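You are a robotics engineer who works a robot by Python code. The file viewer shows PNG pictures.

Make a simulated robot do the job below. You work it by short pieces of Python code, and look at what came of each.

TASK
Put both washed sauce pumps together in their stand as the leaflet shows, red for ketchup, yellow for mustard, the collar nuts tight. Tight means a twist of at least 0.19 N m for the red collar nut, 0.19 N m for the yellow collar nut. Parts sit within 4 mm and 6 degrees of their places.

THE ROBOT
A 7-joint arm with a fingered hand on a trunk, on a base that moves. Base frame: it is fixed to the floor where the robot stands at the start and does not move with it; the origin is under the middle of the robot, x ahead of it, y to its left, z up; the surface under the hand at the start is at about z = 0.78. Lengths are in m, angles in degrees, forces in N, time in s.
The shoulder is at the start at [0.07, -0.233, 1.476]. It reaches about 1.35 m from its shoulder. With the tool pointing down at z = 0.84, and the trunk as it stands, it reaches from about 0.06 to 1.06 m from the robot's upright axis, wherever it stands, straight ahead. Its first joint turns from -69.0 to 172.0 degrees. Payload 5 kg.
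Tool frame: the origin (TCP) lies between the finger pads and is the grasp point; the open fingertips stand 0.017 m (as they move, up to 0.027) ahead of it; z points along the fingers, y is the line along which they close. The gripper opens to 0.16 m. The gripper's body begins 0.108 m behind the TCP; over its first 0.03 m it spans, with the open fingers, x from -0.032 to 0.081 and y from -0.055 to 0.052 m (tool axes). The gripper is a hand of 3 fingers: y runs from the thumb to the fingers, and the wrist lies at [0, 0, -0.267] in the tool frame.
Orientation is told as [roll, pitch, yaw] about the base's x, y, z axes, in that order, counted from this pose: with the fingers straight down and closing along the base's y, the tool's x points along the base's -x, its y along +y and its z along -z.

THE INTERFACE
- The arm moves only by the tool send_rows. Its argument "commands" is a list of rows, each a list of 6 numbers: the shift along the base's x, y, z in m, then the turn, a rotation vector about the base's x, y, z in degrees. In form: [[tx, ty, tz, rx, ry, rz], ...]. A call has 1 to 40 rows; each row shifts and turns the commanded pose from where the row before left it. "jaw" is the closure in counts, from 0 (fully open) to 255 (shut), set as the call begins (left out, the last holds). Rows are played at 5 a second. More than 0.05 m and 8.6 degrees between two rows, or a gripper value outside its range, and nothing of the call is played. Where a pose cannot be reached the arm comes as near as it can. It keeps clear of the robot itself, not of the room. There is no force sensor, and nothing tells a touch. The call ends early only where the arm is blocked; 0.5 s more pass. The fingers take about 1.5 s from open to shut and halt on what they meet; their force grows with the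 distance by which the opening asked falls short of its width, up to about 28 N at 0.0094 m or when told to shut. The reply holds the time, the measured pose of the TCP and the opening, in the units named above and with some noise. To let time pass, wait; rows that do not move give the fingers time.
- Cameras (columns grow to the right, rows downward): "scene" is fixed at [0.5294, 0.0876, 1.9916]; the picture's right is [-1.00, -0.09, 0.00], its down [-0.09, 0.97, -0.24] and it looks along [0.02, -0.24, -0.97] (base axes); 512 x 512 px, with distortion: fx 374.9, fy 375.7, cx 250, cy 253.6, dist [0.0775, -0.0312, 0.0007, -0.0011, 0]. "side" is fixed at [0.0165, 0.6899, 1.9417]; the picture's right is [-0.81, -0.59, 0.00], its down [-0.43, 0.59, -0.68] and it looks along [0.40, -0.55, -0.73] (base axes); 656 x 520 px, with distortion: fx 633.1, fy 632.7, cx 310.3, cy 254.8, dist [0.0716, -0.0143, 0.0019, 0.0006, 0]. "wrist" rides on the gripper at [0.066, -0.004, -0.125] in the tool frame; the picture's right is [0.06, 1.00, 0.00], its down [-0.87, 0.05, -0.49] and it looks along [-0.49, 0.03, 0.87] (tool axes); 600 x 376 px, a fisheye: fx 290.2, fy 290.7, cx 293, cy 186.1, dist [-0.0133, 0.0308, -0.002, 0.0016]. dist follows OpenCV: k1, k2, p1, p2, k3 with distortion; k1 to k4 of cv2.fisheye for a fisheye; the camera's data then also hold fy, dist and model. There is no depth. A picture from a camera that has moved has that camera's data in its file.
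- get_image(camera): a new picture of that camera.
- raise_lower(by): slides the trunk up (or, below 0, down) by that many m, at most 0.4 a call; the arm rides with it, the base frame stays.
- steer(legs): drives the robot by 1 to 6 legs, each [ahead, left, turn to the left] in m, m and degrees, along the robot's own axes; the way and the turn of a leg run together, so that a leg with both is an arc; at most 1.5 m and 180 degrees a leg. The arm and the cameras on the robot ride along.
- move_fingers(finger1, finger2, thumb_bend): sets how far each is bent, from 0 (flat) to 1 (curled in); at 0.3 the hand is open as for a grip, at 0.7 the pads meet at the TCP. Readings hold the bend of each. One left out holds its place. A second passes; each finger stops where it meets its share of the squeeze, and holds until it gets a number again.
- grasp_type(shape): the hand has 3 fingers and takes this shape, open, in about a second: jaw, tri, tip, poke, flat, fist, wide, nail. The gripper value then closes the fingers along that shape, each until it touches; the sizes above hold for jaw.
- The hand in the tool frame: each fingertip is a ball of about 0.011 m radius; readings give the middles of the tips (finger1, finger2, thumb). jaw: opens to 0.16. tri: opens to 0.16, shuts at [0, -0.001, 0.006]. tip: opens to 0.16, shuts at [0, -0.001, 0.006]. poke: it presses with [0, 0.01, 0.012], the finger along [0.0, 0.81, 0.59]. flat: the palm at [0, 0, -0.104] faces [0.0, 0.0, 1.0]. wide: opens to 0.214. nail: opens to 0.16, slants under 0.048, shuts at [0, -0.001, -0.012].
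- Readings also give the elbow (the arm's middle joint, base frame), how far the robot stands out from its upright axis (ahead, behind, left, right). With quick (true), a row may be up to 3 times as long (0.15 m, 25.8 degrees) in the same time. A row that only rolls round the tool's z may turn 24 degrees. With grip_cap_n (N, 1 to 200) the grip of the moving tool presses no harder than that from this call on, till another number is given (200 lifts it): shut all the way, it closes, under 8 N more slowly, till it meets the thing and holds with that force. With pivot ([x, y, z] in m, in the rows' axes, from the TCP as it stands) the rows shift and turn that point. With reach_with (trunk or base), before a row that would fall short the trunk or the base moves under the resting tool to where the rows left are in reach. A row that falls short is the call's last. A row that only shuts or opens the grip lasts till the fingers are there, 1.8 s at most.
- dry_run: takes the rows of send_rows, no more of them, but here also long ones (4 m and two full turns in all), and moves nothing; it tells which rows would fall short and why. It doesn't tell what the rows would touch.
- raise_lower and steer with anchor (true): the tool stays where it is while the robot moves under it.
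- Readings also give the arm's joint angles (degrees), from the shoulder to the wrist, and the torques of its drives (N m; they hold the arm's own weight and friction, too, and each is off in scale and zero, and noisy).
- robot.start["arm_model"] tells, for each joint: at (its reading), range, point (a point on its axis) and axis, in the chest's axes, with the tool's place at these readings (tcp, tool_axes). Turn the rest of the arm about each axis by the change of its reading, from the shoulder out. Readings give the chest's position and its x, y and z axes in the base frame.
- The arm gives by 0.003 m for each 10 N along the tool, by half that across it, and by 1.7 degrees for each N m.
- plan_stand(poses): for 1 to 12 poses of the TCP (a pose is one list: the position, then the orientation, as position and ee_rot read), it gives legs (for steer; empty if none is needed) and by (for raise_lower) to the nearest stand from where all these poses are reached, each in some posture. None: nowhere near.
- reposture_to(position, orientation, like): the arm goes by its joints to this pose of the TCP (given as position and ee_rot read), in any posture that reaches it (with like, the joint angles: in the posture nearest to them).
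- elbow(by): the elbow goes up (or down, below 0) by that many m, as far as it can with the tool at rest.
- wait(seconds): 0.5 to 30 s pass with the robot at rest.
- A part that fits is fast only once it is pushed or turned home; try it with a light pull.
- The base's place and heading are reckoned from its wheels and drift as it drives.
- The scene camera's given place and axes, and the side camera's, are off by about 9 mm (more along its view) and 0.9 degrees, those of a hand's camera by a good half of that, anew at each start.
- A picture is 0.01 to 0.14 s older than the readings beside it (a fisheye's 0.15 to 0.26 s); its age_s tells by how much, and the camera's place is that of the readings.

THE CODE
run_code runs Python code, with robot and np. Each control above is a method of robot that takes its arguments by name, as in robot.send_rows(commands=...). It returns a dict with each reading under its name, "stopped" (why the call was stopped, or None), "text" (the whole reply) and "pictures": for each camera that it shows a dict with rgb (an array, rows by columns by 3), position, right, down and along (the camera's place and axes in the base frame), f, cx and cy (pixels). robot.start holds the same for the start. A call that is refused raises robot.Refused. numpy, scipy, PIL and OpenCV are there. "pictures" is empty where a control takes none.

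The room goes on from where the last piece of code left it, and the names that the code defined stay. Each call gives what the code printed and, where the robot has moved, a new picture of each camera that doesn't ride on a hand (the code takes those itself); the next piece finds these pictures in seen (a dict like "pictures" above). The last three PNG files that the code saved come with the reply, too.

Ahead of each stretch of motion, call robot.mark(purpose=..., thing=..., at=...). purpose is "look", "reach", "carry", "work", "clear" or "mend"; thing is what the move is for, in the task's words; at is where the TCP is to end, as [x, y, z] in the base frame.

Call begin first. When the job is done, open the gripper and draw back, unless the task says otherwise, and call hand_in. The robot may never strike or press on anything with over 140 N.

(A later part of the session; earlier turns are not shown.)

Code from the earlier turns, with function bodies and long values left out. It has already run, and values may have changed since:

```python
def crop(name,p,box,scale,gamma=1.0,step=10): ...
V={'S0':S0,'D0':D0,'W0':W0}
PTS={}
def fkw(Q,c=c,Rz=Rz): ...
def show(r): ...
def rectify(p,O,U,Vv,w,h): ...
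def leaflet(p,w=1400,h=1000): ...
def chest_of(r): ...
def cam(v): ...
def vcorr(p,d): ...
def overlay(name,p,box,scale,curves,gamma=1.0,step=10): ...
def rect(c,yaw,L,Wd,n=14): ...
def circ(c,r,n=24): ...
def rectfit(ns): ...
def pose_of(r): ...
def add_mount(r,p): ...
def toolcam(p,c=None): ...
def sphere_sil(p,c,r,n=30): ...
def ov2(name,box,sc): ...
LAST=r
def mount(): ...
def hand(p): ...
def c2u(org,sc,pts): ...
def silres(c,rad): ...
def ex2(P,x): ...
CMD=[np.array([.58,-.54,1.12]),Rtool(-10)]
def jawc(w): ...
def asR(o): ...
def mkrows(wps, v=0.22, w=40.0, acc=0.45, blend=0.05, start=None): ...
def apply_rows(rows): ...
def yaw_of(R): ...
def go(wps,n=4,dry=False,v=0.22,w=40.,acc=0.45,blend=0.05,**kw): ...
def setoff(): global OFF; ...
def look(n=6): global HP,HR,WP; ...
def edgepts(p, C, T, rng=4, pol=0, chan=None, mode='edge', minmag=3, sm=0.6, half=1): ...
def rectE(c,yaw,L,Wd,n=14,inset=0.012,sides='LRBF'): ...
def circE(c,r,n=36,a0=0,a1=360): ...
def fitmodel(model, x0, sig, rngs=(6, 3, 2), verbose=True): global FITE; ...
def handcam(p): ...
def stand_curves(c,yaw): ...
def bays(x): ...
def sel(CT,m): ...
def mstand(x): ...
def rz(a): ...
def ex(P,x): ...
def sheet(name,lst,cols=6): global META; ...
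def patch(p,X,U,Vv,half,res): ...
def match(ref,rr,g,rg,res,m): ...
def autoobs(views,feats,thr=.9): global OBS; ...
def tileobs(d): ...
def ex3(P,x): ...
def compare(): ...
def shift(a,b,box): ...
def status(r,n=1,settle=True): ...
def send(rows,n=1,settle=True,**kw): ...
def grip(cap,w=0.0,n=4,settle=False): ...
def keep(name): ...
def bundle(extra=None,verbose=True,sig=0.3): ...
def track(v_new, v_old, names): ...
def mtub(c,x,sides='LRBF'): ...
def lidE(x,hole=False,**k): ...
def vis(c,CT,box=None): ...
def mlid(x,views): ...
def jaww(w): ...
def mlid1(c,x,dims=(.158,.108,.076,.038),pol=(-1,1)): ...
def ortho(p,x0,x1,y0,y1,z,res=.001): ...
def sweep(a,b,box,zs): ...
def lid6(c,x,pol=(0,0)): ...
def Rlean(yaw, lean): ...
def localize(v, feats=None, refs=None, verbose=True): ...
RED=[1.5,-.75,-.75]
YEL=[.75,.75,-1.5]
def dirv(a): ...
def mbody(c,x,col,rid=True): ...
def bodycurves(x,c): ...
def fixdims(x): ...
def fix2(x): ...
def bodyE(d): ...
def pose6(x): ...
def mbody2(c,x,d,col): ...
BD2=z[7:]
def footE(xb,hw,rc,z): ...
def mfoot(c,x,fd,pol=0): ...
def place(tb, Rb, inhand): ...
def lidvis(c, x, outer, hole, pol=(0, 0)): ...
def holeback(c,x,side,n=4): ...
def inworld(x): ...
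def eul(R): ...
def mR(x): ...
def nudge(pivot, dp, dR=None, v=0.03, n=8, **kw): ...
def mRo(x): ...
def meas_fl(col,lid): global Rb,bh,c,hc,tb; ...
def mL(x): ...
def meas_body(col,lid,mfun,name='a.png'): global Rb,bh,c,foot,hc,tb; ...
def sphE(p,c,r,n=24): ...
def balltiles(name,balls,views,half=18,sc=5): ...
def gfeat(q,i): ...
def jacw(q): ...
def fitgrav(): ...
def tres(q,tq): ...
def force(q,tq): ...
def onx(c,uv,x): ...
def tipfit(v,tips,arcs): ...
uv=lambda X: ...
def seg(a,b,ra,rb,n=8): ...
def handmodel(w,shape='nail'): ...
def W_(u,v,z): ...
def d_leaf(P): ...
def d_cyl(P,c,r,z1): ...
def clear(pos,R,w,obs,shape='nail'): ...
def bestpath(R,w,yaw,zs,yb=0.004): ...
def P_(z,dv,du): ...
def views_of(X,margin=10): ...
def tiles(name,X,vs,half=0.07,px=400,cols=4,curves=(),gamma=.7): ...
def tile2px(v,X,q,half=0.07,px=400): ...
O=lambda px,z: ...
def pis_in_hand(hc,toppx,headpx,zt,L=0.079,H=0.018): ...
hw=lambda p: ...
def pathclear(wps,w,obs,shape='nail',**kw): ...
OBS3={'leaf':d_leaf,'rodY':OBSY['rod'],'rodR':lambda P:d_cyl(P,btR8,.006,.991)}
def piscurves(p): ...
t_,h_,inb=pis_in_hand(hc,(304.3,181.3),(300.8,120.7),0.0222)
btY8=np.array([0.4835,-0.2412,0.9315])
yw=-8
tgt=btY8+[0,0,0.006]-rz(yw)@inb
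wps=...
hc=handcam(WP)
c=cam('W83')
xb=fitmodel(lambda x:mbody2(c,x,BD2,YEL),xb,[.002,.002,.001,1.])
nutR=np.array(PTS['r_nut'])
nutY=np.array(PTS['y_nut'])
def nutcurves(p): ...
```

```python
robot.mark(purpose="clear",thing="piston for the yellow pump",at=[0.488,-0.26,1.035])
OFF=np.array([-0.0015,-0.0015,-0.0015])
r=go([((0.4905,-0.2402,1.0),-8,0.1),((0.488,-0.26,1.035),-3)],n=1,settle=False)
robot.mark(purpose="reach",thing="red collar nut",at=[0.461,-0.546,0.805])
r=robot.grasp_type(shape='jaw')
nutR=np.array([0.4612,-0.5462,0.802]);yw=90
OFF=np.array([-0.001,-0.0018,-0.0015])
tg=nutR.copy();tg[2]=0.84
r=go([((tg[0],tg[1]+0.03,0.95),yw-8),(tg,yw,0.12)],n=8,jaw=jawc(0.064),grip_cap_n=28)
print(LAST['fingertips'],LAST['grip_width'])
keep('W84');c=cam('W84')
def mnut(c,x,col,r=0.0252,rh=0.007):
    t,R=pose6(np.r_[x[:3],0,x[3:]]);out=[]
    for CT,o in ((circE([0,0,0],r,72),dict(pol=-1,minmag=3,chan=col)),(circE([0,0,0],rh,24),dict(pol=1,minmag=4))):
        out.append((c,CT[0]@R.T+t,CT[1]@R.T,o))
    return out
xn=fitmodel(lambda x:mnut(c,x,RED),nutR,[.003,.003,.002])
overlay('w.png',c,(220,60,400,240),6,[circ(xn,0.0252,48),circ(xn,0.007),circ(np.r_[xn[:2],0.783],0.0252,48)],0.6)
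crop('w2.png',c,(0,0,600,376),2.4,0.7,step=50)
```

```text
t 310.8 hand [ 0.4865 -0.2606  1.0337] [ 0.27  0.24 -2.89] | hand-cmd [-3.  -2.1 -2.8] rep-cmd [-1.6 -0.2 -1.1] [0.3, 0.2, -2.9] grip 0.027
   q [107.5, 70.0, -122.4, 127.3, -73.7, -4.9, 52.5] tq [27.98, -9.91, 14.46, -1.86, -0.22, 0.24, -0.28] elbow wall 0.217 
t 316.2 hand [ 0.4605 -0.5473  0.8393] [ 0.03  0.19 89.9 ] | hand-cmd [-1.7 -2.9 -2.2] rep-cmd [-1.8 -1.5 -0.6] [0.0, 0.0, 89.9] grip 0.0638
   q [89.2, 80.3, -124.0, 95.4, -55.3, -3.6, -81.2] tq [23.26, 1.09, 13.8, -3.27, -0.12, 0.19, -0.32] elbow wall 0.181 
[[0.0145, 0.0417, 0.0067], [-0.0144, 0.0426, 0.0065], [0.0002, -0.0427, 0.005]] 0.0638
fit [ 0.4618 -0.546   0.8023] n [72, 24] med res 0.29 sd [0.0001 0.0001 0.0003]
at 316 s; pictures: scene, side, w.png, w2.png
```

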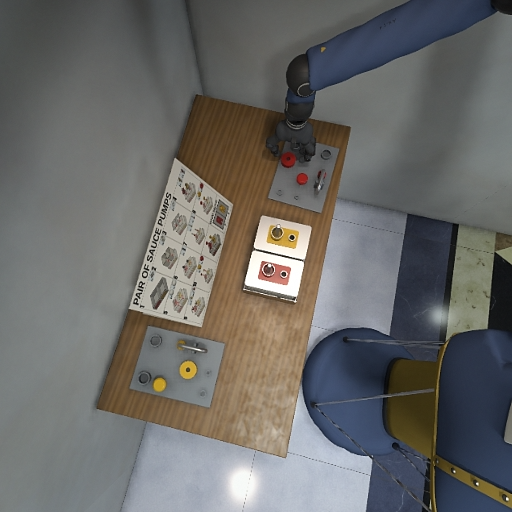

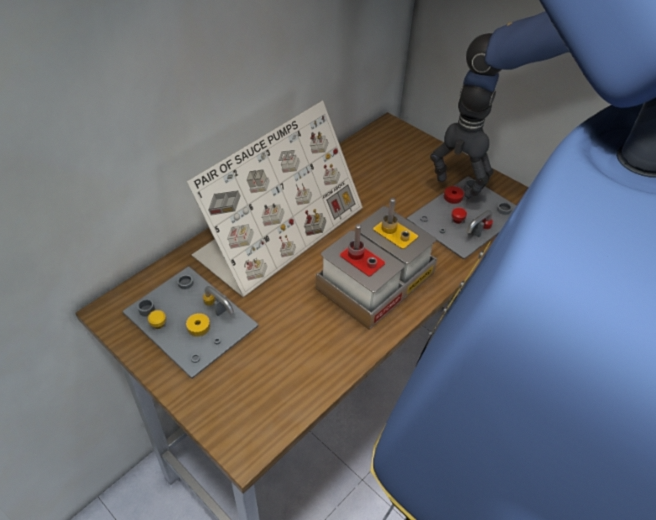

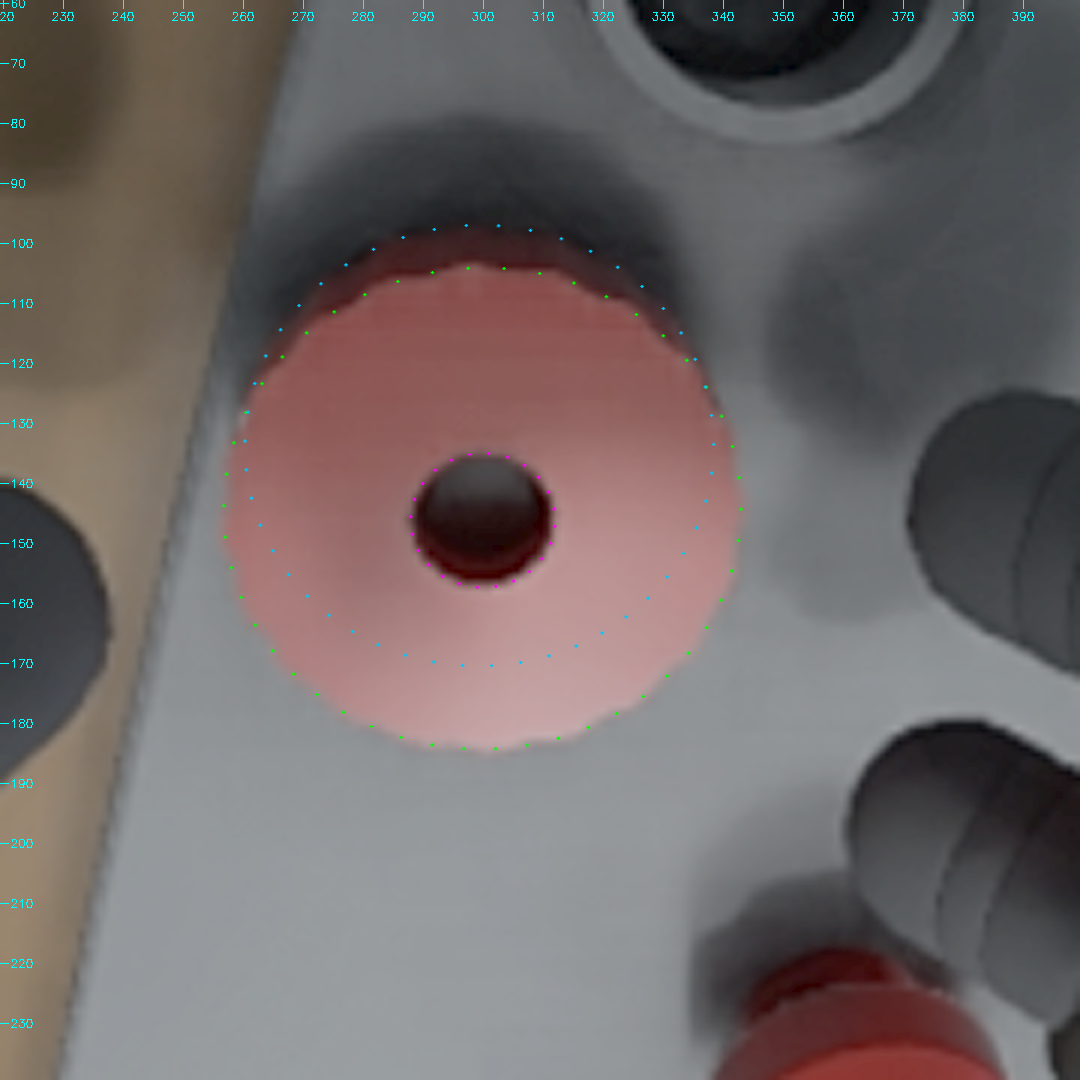

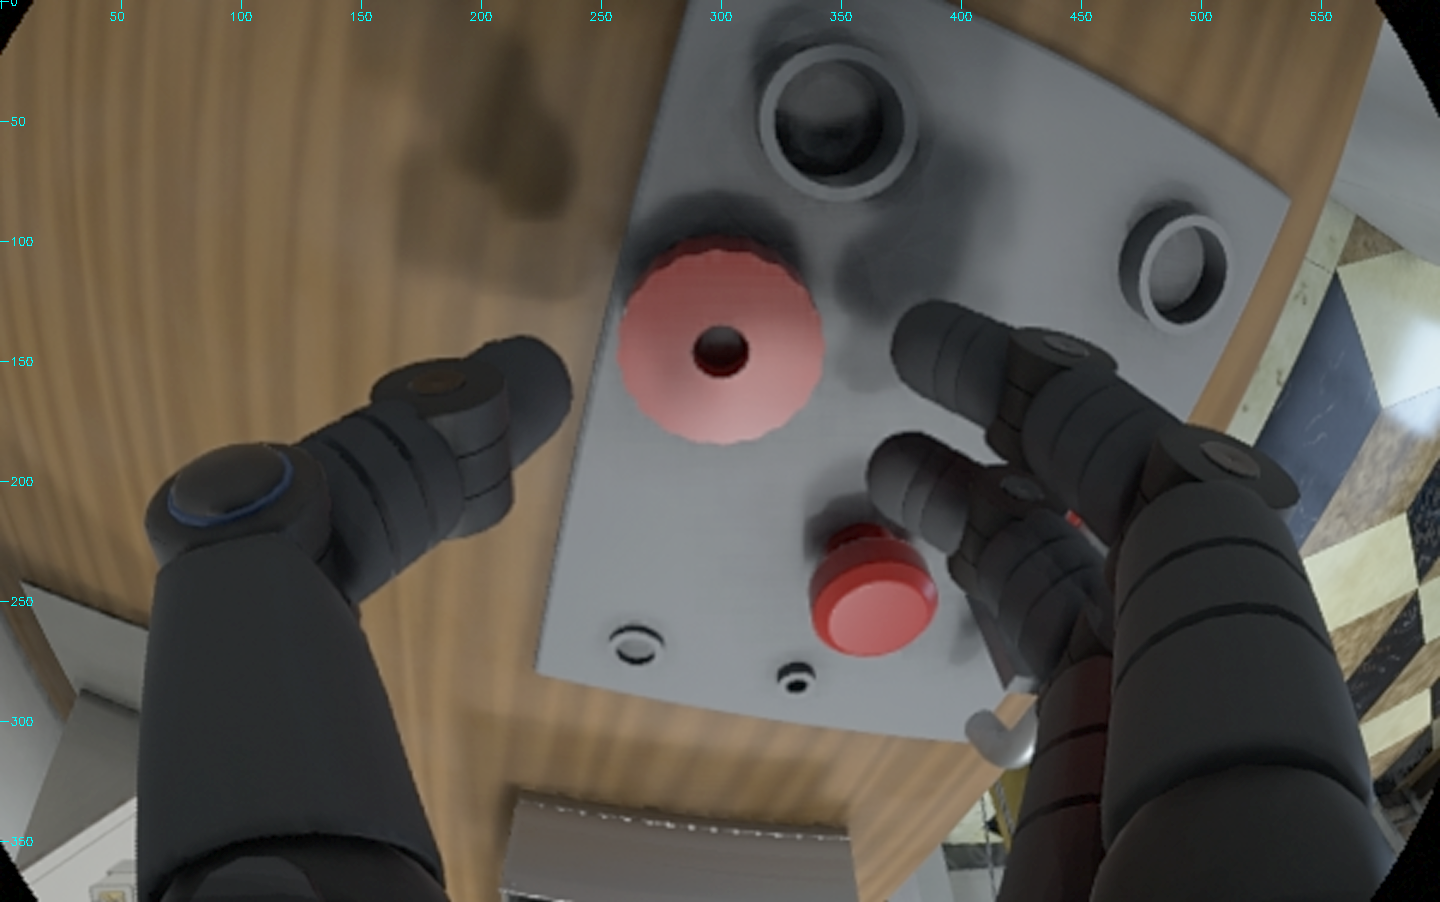

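```python
setoff()
tg=xn-rz(yw)@np.array([0,0.0002,0]);tg[2]=0.805
r=go([(tg,yw,0.05)],n=6,acc=0.25)
keep('W85');hc=handcam(WP)
xh=fitmodel(lambda x:mnut(hc,x,RED),[0,0,0.8023-HP[2]],[.003,.003,.002])
assert np.linalg.norm(xh[:2])<0.003
r=send([[0]*6],6,settle=True,jaw=255,grip_cap_n=14)
print(LAST['fingertips'],LAST['grip_width'])
keep('W86');hc=handcam(WP)
xh=fitmodel(lambda x:mnut(hc,x,RED),xh,[.003,.003,.002])
overlay('w.png',hc,(220,90,400,250),6,[circ(xh,0.0252,48),circ(xh,0.007)],0.6)
```

```text
t 318.1 hand [ 0.4634 -0.5444  0.8042] [-0.04  0.05 89.86] | hand-cmd [-0.3 -1.3 -3. ] rep-cmd [-2.1 -1.3 -0. ] [0.1, 0.0, 89.9] grip 0.0638
   q [82.0, 78.4, -120.2, 93.0, -52.1, -3.8, -81.5] tq [24.72, 6.19, 13.41, -2.41, -0.05, 0.14, -0.33] elbow wall 0.186 
fit [-0.0008  0.0002 -0.0031] n [72, 24] med res 0.30 sd [0.0001 0.0001 0.0002]
t 320.4 hand [ 0.4635 -0.5445  0.8041] [-0.08  0.05 89.86] | hand-cmd [-0.2 -1.4 -3.1] rep-cmd [-2.  -1.3 -0.1] [0.0, 0.0, 89.9] grip 0.0407
   q [82.0, 78.4, -120.2, 93.0, -52.1, -3.8, -81.5] tq [23.74, 6.16, 14.42, -2.79, -0.06, 0.16, -0.39] elbow wall 0.186 
[[0.0147, 0.0301, 0.0063], [-0.0156, 0.0289, 0.0061], [-0.0004, -0.0329, 0.0039]] 0.0407
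fit [-0.0009  0.0002 -0.0023] n [65, 24] med res 0.34 sd [0.0001 0.0001 0.0002]
at 320 s; pictures: scene, side, w.png
```

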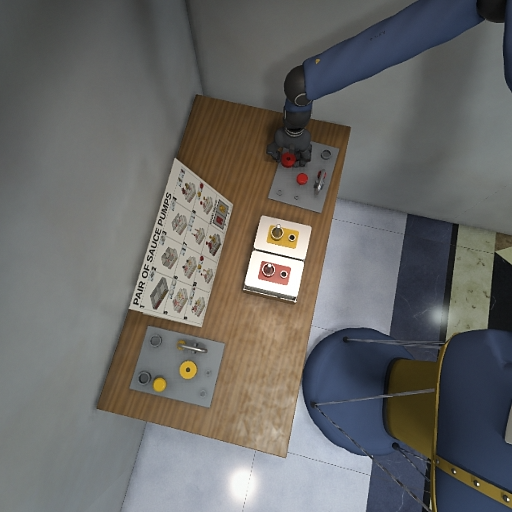

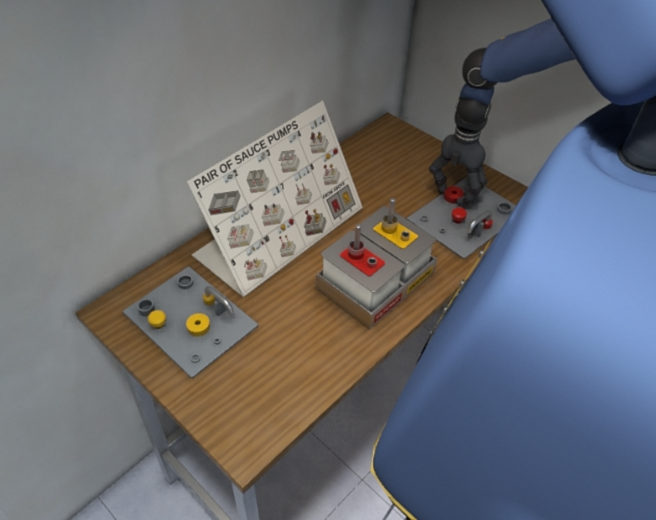

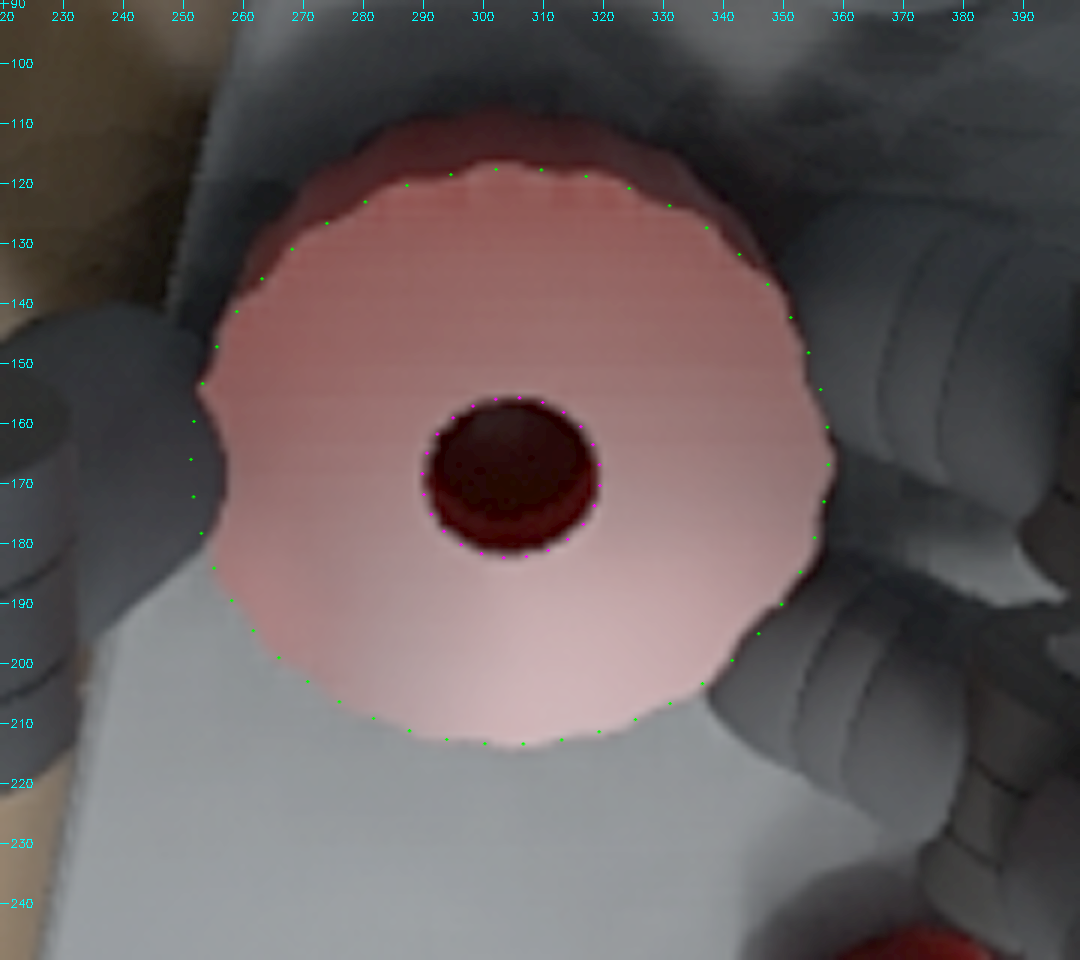

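```python
robot.mark(purpose="carry",thing="red collar nut",at=[0.5,-0.127,0.948])
r=send(mkrows([(CMD[0]+[0,0,0.012],CMD[1],0.03),(CMD[0]+[0,0,0.035],CMD[1],0.08)],acc=.25),8)
print(LAST['fingertips'],LAST['grip_width'])
keep('W87');hc=handcam(WP)
def mnut2(c,x,col,skip=()):
    t,R=pose6(np.r_[x[:3],0,x[3:]]);out=[]
    a=np.arange(72)*5;m=np.ones(72,bool)
    for lo,hi in skip: m&=~((a>=lo)&(a<=hi))
    near=(a>115)&(a<245)
    for CT,o in ((sel(circE([0,0,0],0.0252,72),m&~near),dict(pol=-1,minmag=3,chan=col)),(sel(circE([0,0,0],0.0252,72),m&near),dict(pol=-1,minmag=3)),(circE([0,0,0],0.0069,24),dict(pol=1,minmag=4))):
        out.append((c,CT[0]@R.T+t,CT[1]@R.T,o))
    return out
SK=((250,290),(50,80),(100,130))
h5=handcam(V['W85']);x5=fitmodel(lambda x:mnut2(h5,x,RED,SK),np.r_[xh,0,0],[.003,.003,.002,3,3])
xh5=fitmodel(lambda x:mnut2(hc,x,RED,SK),np.r_[xh,0,0],[.003,.003,.002,3,3])
overlay('w.png',hc,(220,90,400,250),6,[circ(xh5[:3],0.0252,48),circ(xh5[:3],0.007)],0.6)
```

```text
t 322.3 hand [ 0.4645 -0.5465  0.8393] [-0.03  0.08 89.95] | hand-cmd [ 0.9 -3.4 -2.9] rep-cmd [-1.1 -2.2  0.7] [0.0, 0.0, 89.9] grip 0.0407
   q [84.3, 80.5, -118.1, 95.1, -56.4, -4.2, -81.6] tq [24.23, 4.16, 14.53, -3.49, -0.14, 0.24, -0.33] elbow wall 0.180 
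[[0.0147, 0.0301, 0.0063], [-0.0156, 0.0289, 0.0061], [-0.0004, -0.0329, 0.0039]] 0.0407
fit [-0.0009  0.0002 -0.0027  0.1242  0.2409] n [27, 22, 24] med res 0.21 sd [0.0002 0.0001 0.0005 0.5463 0.5616]
fit [-0.0009  0.0003 -0.0023  0.201  -0.4707] n [27, 21, 14] med res 0.34 sd [0.0002 0.0001 0.0005 0.6509 0.7009]
at 322 s; pictures: scene, side, w.png
```

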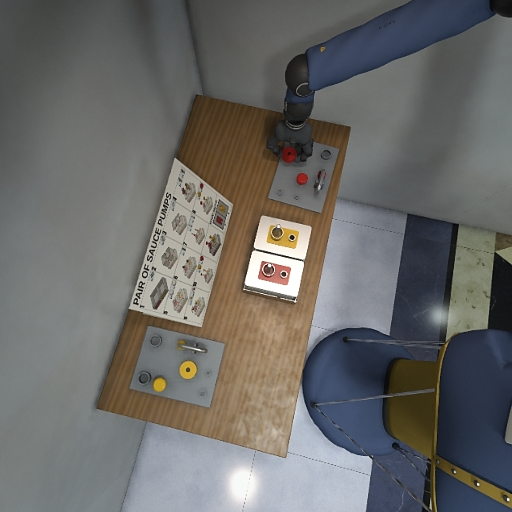

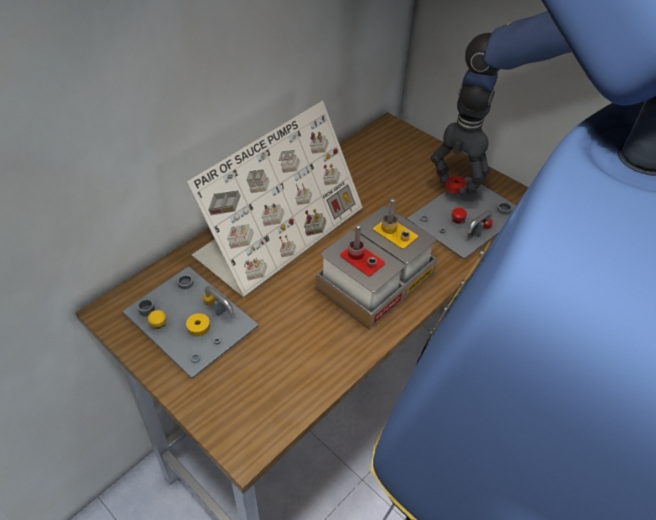

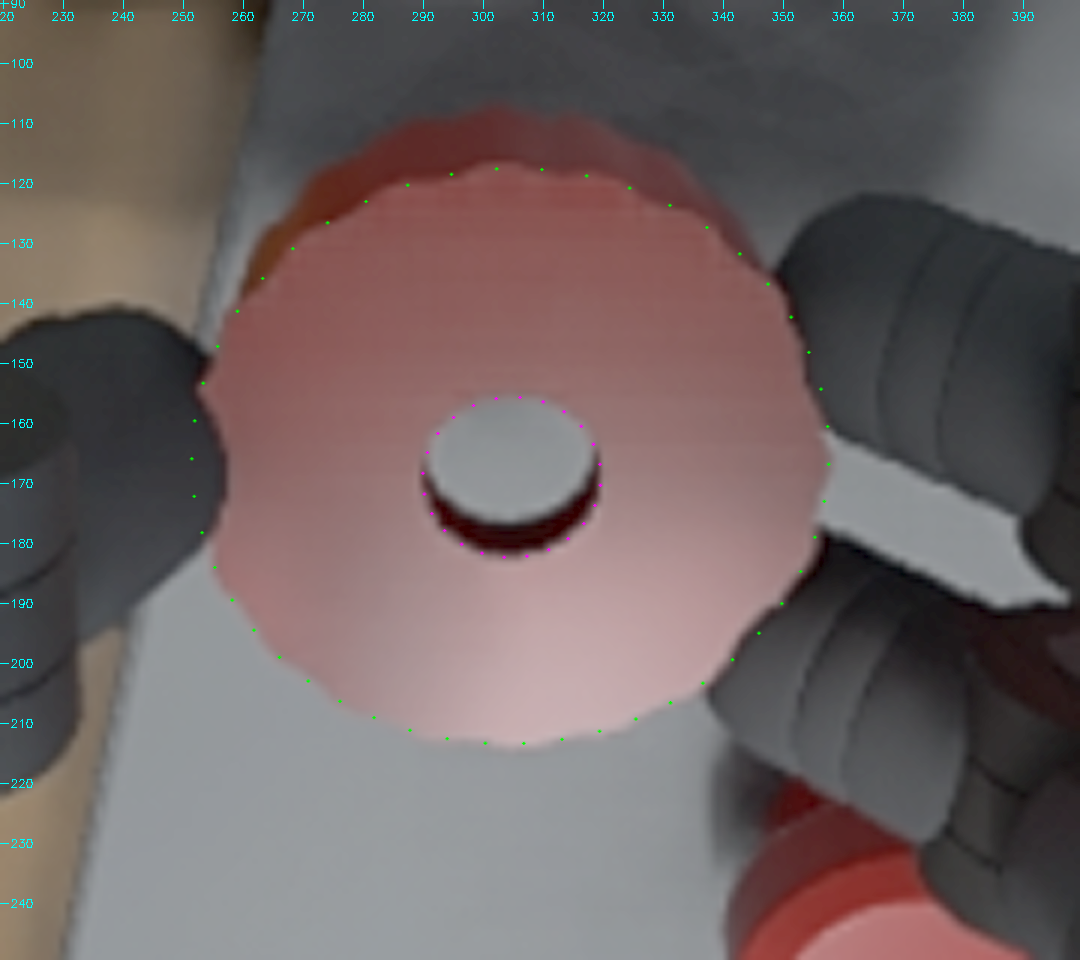

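```python
r=robot.get_image(camera='wrist');print(r.keys());print(r['text'])
def tq(n=20):
    T=[];
    for i in range(n):
        r=robot.get_image(camera='scene');T.append(r.get('joint torques',[np.nan]*7))
    return np.array(T),r
T,r=tq(20);print(T.mean(0),T.std(0),r.get('t'))
OFF=np.array([-0.0008,-0.002,-0.0015])
rows=mkrows([((0.465,-0.52,1.04),115),((0.5,-0.15,1.05),215),((0.5,-0.127,1.02),222)])
print(robot.dry_run(commands=rows.tolist())['text'])
```

```text
dict_keys(['stopped', 'text', 'taken', 'pictures'])
taken
[nan nan nan nan nan nan nan] [nan nan nan nan nan nan nan] None
every row is in reach
fingertips at the last pose, as now bent (base frame): [[0.53, -0.14, 1.014], [0.507, -0.16, 1.014], [0.477, -0.103, 1.016]]
at 322 s; pictures: scene, side
```

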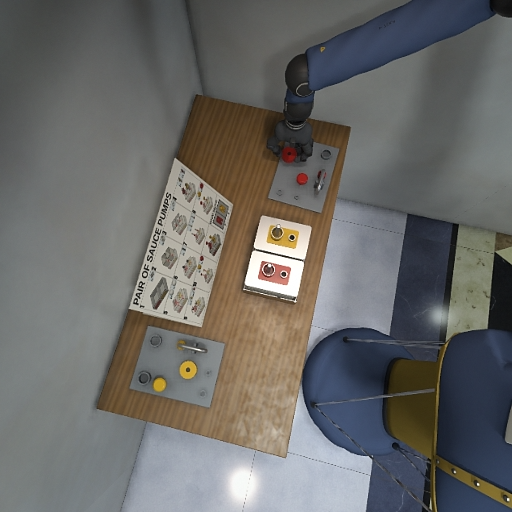

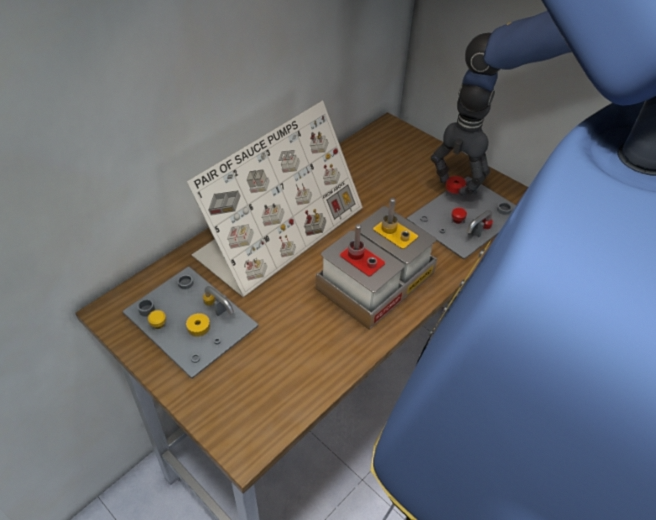

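```python
inn=np.array([-0.0009,0.0003,-0.0025])
btR=np.array([0.5002,-0.1273,0.932]);bias=np.array([-0.0009,-0.001,0])
yw=222
ax=btR+rz(yw)@bias
tg=ax-rz(yw)@inn;tg[2]=1.018
r=go([((0.468,-0.52,1.04),112),(tg+[-0.002,-0.02,0.03],yw-5),(tg,yw,0.06)],n=8,v=0.2,acc=0.3,w=41)
print(LAST['fingertips'],LAST['grip_width'])
keep('W88');c=cam('W88');hc=handcam(WP)
xh5=fitmodel(lambda x:mnut2(hc,x,RED,SK),np.r_[inn,0,0],[.002,.002,.001,2,2])
t_=np.r_[ax[:2],0.991]
overlay('w.png',c,(220,30,400,230),5.5,[circ(ax,0.0179,48),circ(t_,0.0058),circ(ax+0.0458*dirv(172.1)-[0,0,0.0163],0.0099)]+[k[1] for k in mbody2(c,np.r_[ax,172.1],BD2,RED)[3:]],0.6)
```

```text
t 328.6 hand [ 0.501  -0.1246  1.0187] [  -0.11    0.44 -138.1 ] | hand-cmd [ 0.9 -0.3 -0.8] rep-cmd [-1.4  0.5 -0.1] [-0.1, 0.2, -138.1] grip 0.0407
   q [86.1, 58.2, -98.9, 131.1, -82.0, -10.0, -154.9] tq [33.45, 2.12, 14.09, -0.08, -0.09, 0.09, -0.24] elbow wall 0.280 
[[0.0147, 0.0301, 0.0063], [-0.0153, 0.0283, 0.0066], [-0.0005, -0.0325, 0.0039]] 0.0407
fit [-0.0008  0.0001 -0.0026  1.9203 -0.2907] n [18, 1, 11] med res 0.22 sd [0.0003 0.0001 0.0005 1.5442 0.9053]
at 329 s; pictures: scene, side, w.png
```

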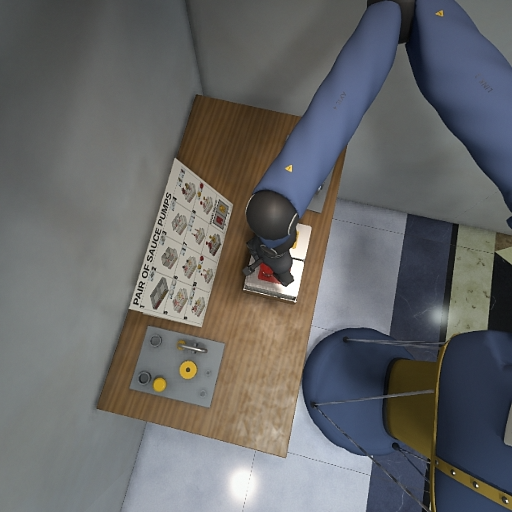

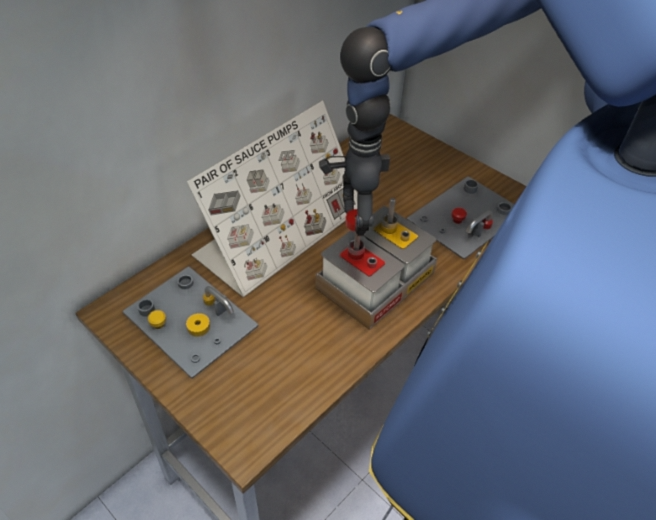

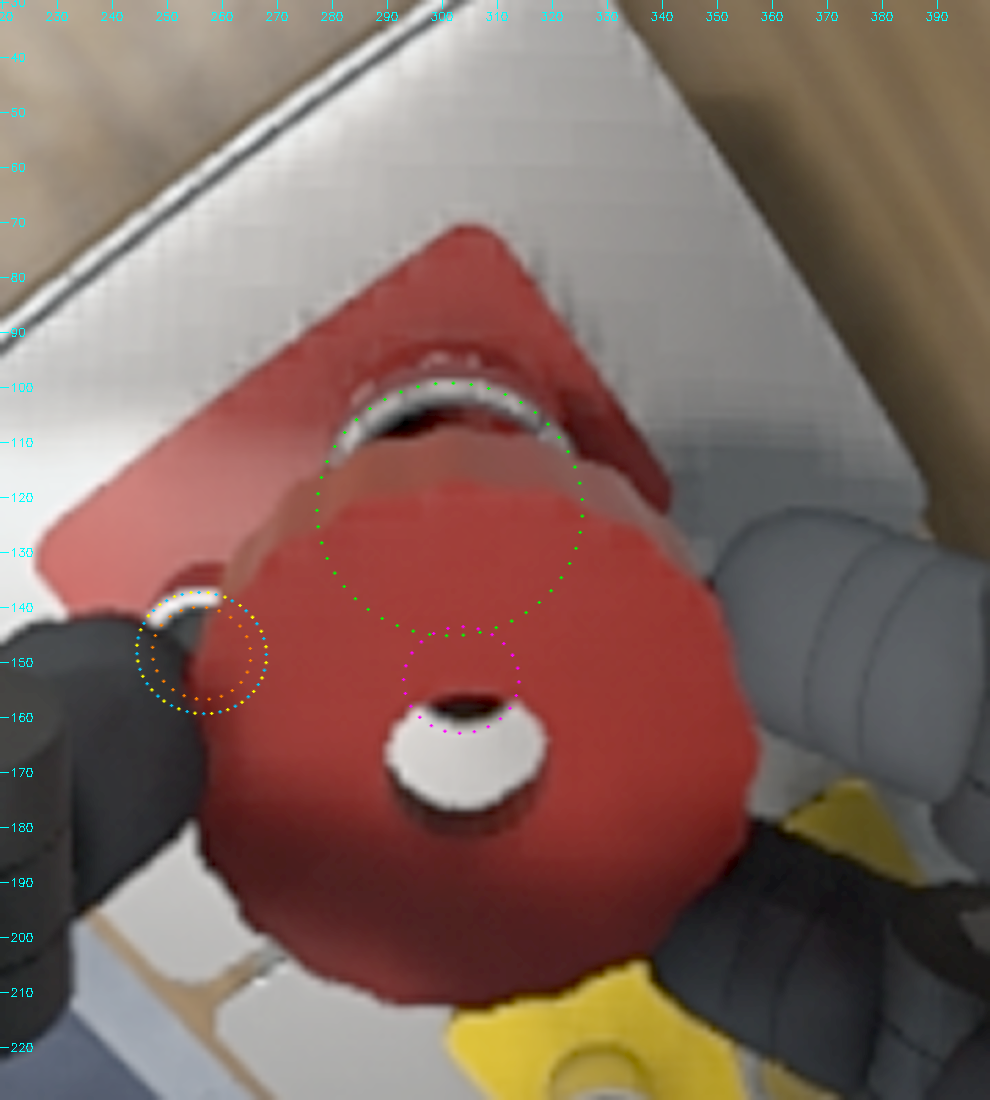

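```python
rod=t_+rz(yw)@np.array([0,0.0003,0]);d=rod-hw(inn);print(d*1000)
r=send(mkrows([(CMD[0]+[d[0]*.9,d[1]*.9,-0.0155],CMD[1])],v=0.03,acc=.15),8)
keep('W89');c=cam('W89');hc=handcam(WP)
zr=0.991-HP[2];print(zr)
overlay('w.png',hc,(280,140,330,190),18,[circ(inn,0.0069),circ(np.r_[inn[:2],zr],0.0047),circ(np.r_[inn[:2],zr-0.0012],0.0058)],0.6)
```

```text
[ -1.4812  -1.9383 -25.1967]
t 330.3 hand [ 0.4991 -0.1266  1.0036] [  -0.03    0.45 -138.05] | hand-cmd [ 0.3 -0.5 -0.4] rep-cmd [-0.6 -1.1  0. ] [-0.1, 0.2, -138.1] grip 0.0407
   q [91.5, 57.6, -107.6, 130.9, -76.9, -10.5, -155.3] tq [33.35, -0.33, 13.82, 0.35, -0.1, 0.11, -0.32] elbow wall 0.285 
-0.012581990239589946
at 330 s; pictures: scene, side, w.png
```

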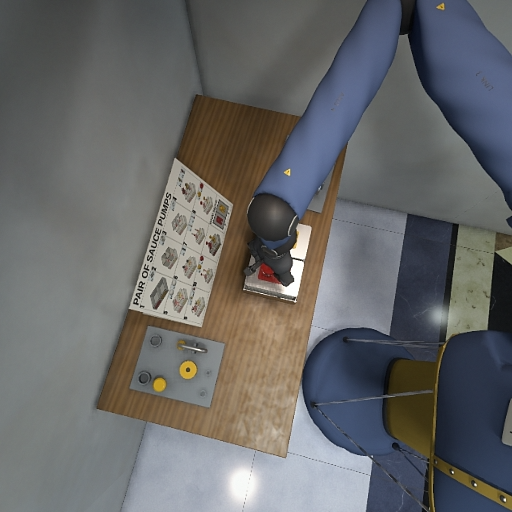

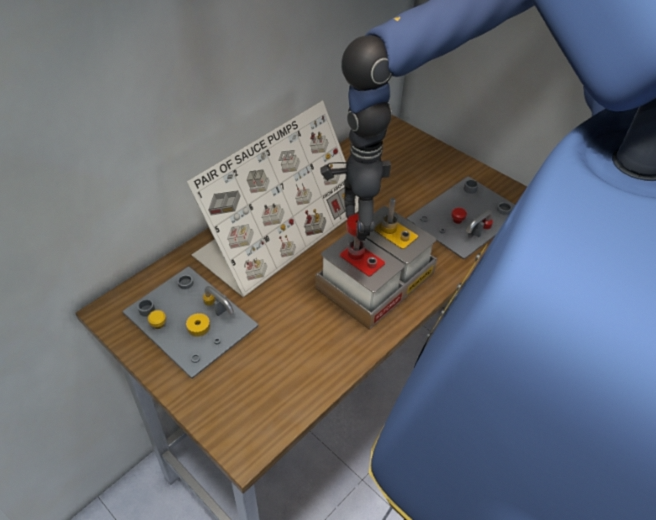

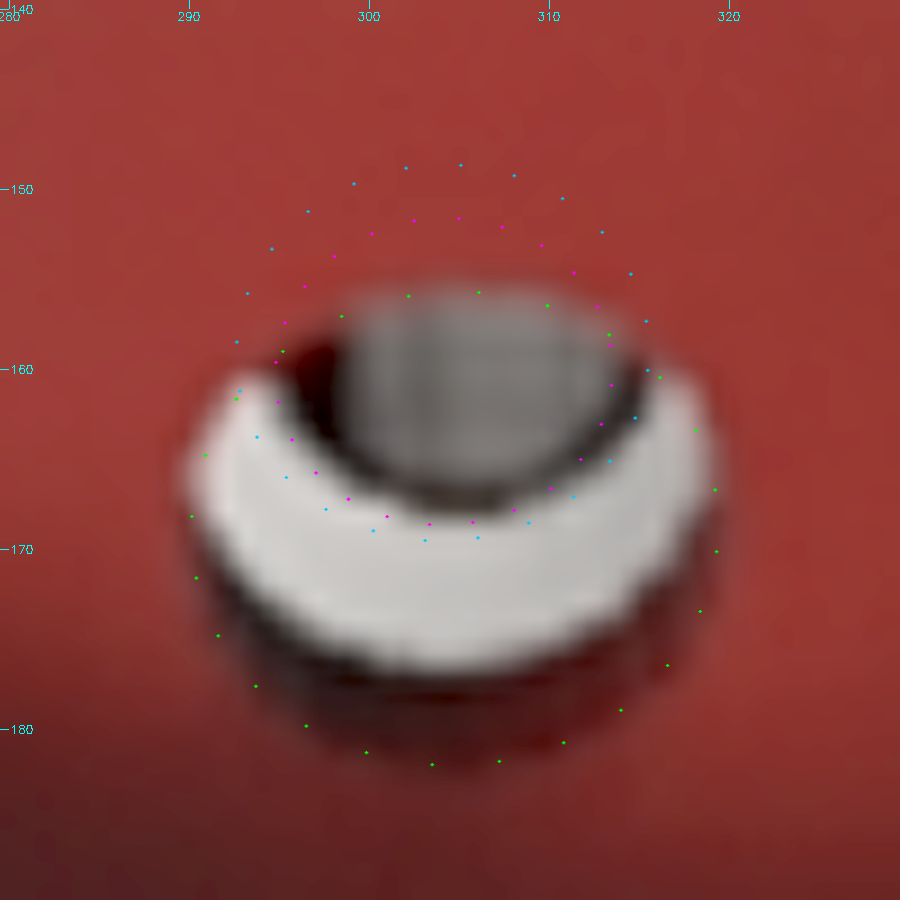

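```python
d=rz(yw)@np.array([-0.0005,0.0005,0])
r=send([[d[0],d[1],-0.001,0,0,0],[0,0,-0.003,0,0,0],[0,0,-0.003,0,0,0],[0,0,-0.004,0,0,0],[0,0,-0.005,0,0,0]],8)
keep('W90');c=cam('W90');hc=handcam(WP)
zr=0.991-HP[2];print(zr)
overlay('w.png',hc,(240,80,370,220),7,[circ(inn,0.0069),circ(np.r_[inn[:2],zr],0.0047),circ(np.r_[inn[:2],0.932-HP[2]],0.0179)],0.6)
```

```text
t 332.4 hand [ 0.4993 -0.1265  0.987 ] [  -0.01    0.38 -138.06] | hand-cmd [-0.2 -0.4 -1. ] rep-cmd [-0.3 -1.7  1.3] [-0.1, 0.2, -138.1] grip 0.0407
   q [90.8, 57.1, -109.6, 129.8, -74.9, -12.1, -156.2] tq [34.14, 0.83, 13.42, 0.71, -0.11, -0.04, -0.27] elbow wall 0.282 
0.004032066774759868
at 332 s; pictures: scene, side, w.png
```

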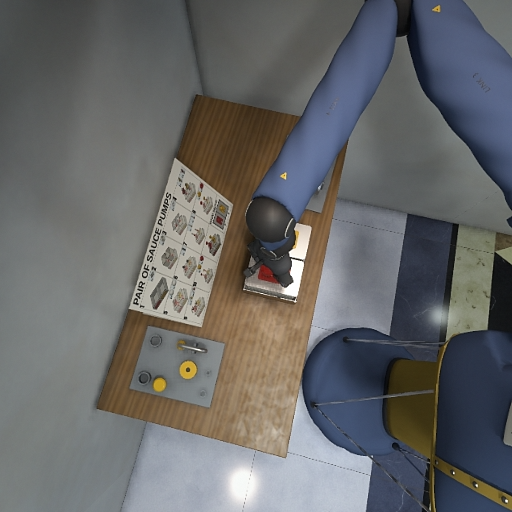

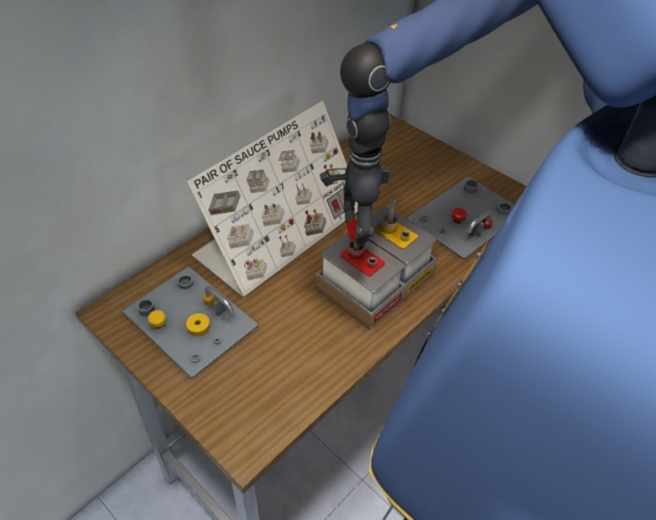

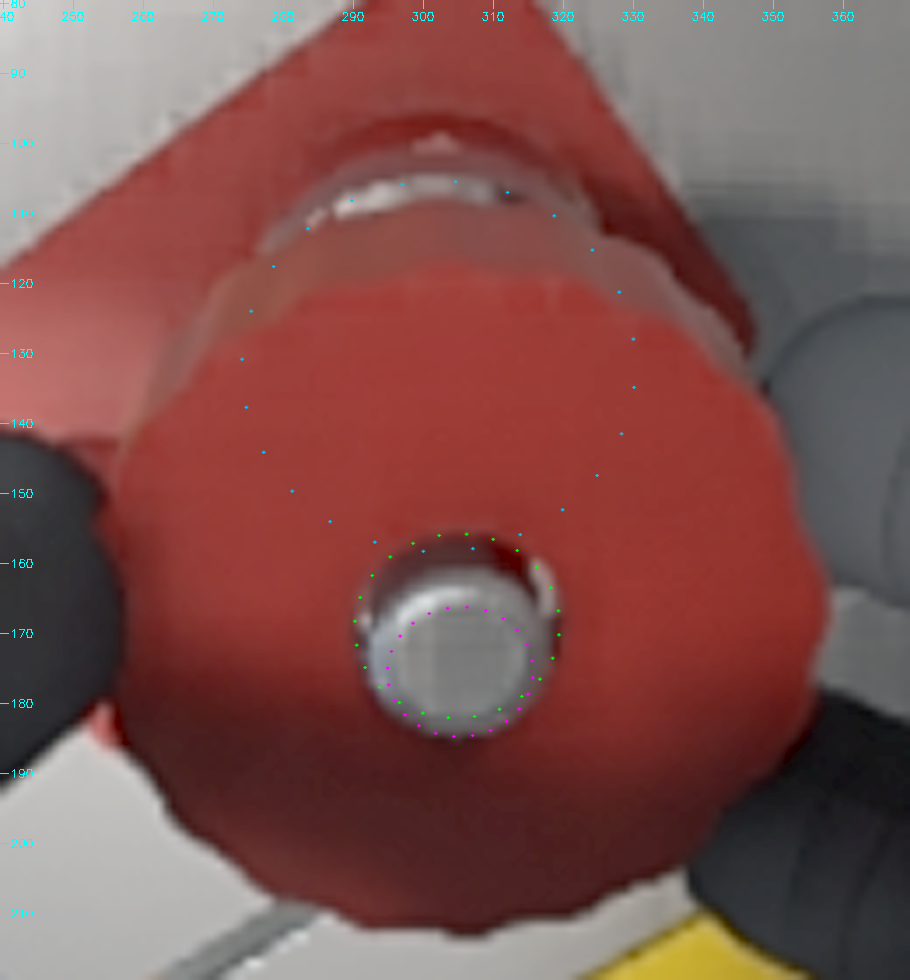

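```python
def occl(c,P,S):
    o=c['position'];d=P-o;L=np.linalg.norm(d,axis=1);d=d/L[:,None];w=S[:,:3]-o;t=d@w.T
    dist2=(w**2).sum(1)[None]-t**2
    return ((dist2<(S[:,3]+0.0008)**2)&(t<L[:,None]-0.004)&(t>0.02)).any(1)
def handspheres(w,shape='jaw',nut=None):
    S=handmodel(w,shape);S=S[S[:,2]>-0.1];S=np.c_[HP+S[:,:3]@HR.T,S[:,3]]
    if nut is not None:
        N=[np.c_[circ(nut-[0,0,z],0.0215,28),np.full(28,0.0045)] for z in (0.003,0.0095,0.016)]+[np.c_[circ(nut-[0,0,0.009],0.011,12),np.full(12,0.0095)]]
        S=np.vstack([S]+N)
    return S
def bodyfit(c,x0,col,S,sig=(.002,.002,.0008,1.5),verbose=True):
    M=[~occl(c,k[1],S) for k in mbody2(c,x0,BD2,col)]
    def model(x): return [(k[0],k[1][m],k[2][:,m],k[3]) for k,m in zip(mbody2(c,x,BD2,col),M) if m.sum()>1]
    x=fitmodel(model,x0,sig,verbose=verbose);return x,[k[1] for k in model(x)]
r=send(mkrows([(CMD[0]+[0,0,0.9558-HP[2]],CMD[1])],v=0.05,acc=.2),8)
keep('W91');c=cam('W91');hc=handcam(WP)
S=handspheres(0.041,'jaw',hw(inn))
xb,cv=bodyfit(c,np.r_[ax,172.1],RED,S)
print('diff',(xb[:3]-hw(inn))*1000,force(np.array(LAST['joint angles']),np.array(LAST['joint torques'])))
overlay('w.png',c,(180,40,420,250),4.5,cv+[circ(hw(inn),0.0252,48)],0.6)
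```

```text
t 334.1 hand [ 0.4972 -0.1265  0.956 ] [  -0.16    0.25 -138.01] | hand-cmd [-2.3 -0.4 -0.8] rep-cmd [-1.5  0.1  0.8] [0.0, 0.2, -138.1] grip 0.0407
   q [91.0, 55.8, -114.5, 128.2, -70.7, -14.1, -157.5] tq [35.72, 0.48, 13.08, 1.18, -0.02, 0.13, -0.21] elbow wall 0.292 
fit [  0.4986  -0.1265   0.9319 172.2336] n [22, 4, 3] med res 0.10 sd [0.0001 0.0001 0.0004 0.1547]
diff [  0.5488  -0.3563 -21.6367] [ 0.0269 -0.3643 -0.1691]
at 334 s; pictures: scene, side, w.png
```

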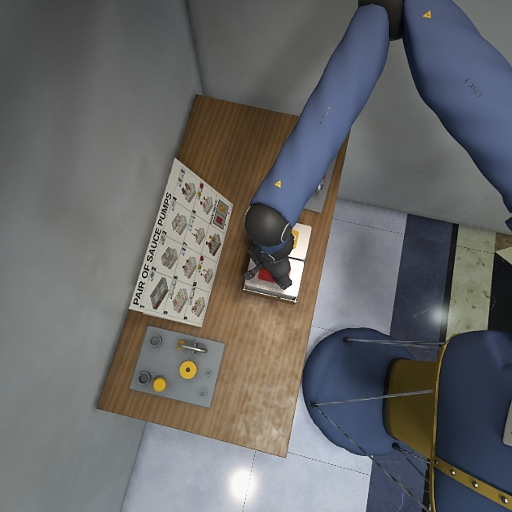

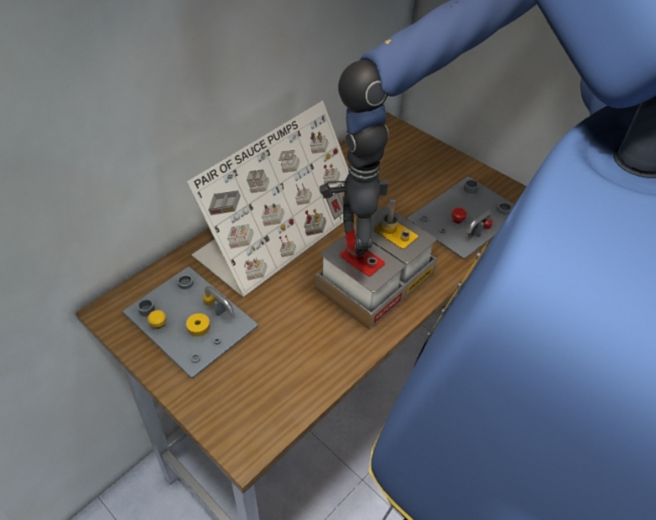

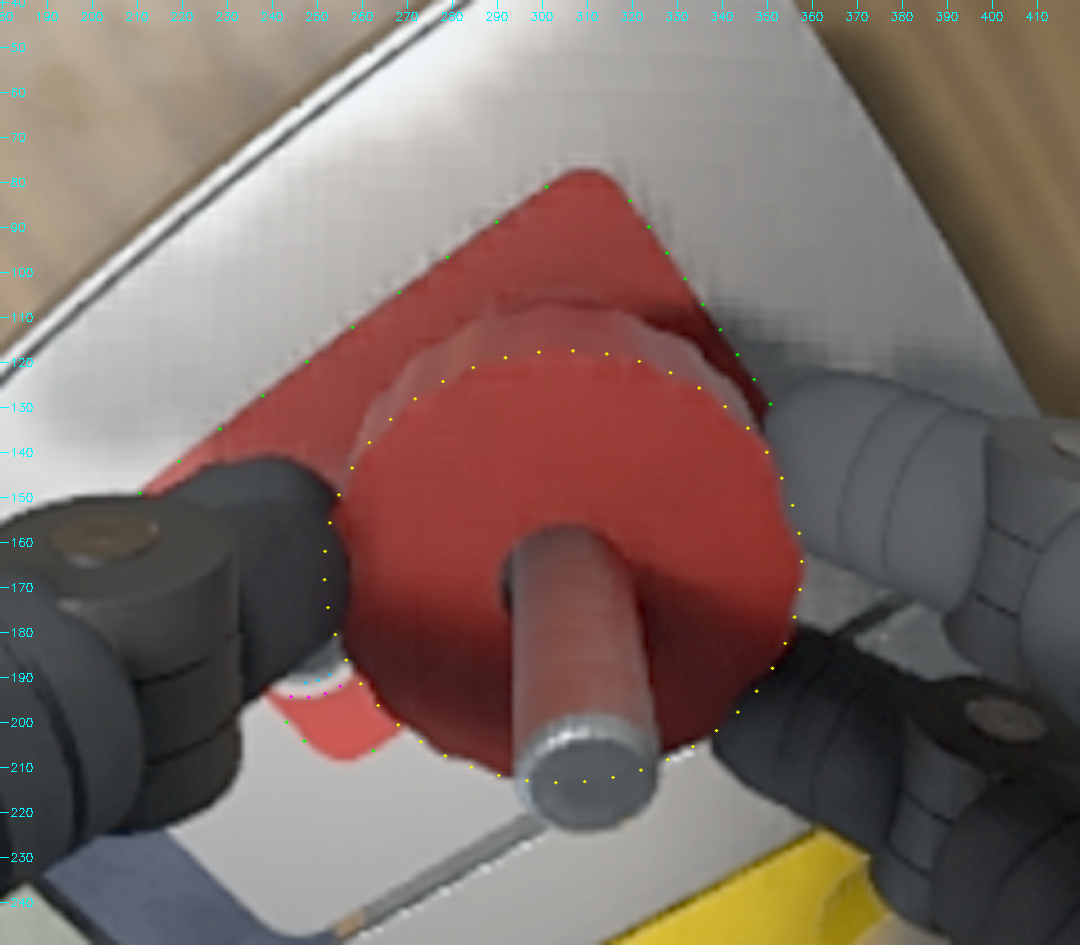

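```python
NL=[]
def nutstate(col,x0,show=True,w=0.041):
    global xb,cv
    c=cam(WP);S=handspheres(w,'jaw',hw(inn))
    xb,cv=bodyfit(c,x0,col,S,verbose=False)
    q=np.array(LAST['joint angles']);T=np.array(LAST['joint torques']);F=force(q,T)
    d=(xb[:3]-hw(inn))*1000
    NL.append((LAST['t'],yaw_of(CMD[1]),CMD[0].copy(),HP.copy(),xb.copy(),T.copy(),np.array(LAST['position'])))
    if show: print('   body',xb.round(4),'n',sum(len(e) for e in FITE),'body-nut',d.round(1),'F',F.round(1),'t7',T[6],'tips',np.array(LAST['fingertips'])[:,1:].ravel()*1000)
    return d,F
r=send([[0.0005,-0.0003,-0.0015,0,0,0],[0,0,-0.002,0,0,0],[0,0,-0.002,0,0,0]],4)
nutstate(RED,xb)
z0=LAST['position'][2]-CMD[0][2]
for i in range(3):
    if LAST['position'][2]-CMD[0][2]>0.0024 or HP[2]-CMD[0][2]>0.001: break
    r=send([[0,0,-0.0025,0,0,0]],4);nutstate(RED,xb)
keep('W92');c=cam('W92')
overlay('w.png',c,(180,40,420,250),4.5,cv+[circ(hw(inn),0.0252,48)],0.6)
```

```text
t 335.4 hand [ 0.4997 -0.1266  0.9507] [  -0.2     0.26 -138.13] | hand-cmd [-0.3 -0.2 -0.6] rep-cmd [-0.4 -1.4  0.7] [0.0, 0.2, -138.1] grip 0.0407
   q [90.5, 55.8, -114.5, 127.7, -70.4, -14.6, -157.9] tq [33.38, 0.38, 12.83, 0.95, -0.11, 0.11, -0.21] elbow wall 0.293 
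   body [  0.5005  -0.1257   0.9316 172.1975] n 35 body-nut [ -0.    0.5 -16.6] F [ 0.1 -0.2  2.9] t7 -0.21 tips [ 30.1   6.3  29.4   4.9 -32.5   3.9]
t 336.5 hand [ 0.5002 -0.1271  0.9512] [   0.03    0.3  -137.97] | hand-cmd [ 0.2 -0.6  2.3] rep-cmd [-0.4 -1.3  2.7] [0.1, 0.3, -138.1] grip 0.0408
   q [90.4, 55.8, -114.5, 127.7, -70.3, -14.7, -158.0] tq [32.84, 0.17, 11.84, 0.75, -0.18, 0.03, -0.39] elbow wall 0.291 
   body [  0.5012  -0.1264   0.9325 172.3711] n 33 body-nut [  0.1   0.3 -16.2] F [-0.   0.1  4.7] t7 -0.39 tips [ 30.1   6.3  29.4   4.9 -32.5   3.9]
at 337 s; pictures: scene, side, w.png
```

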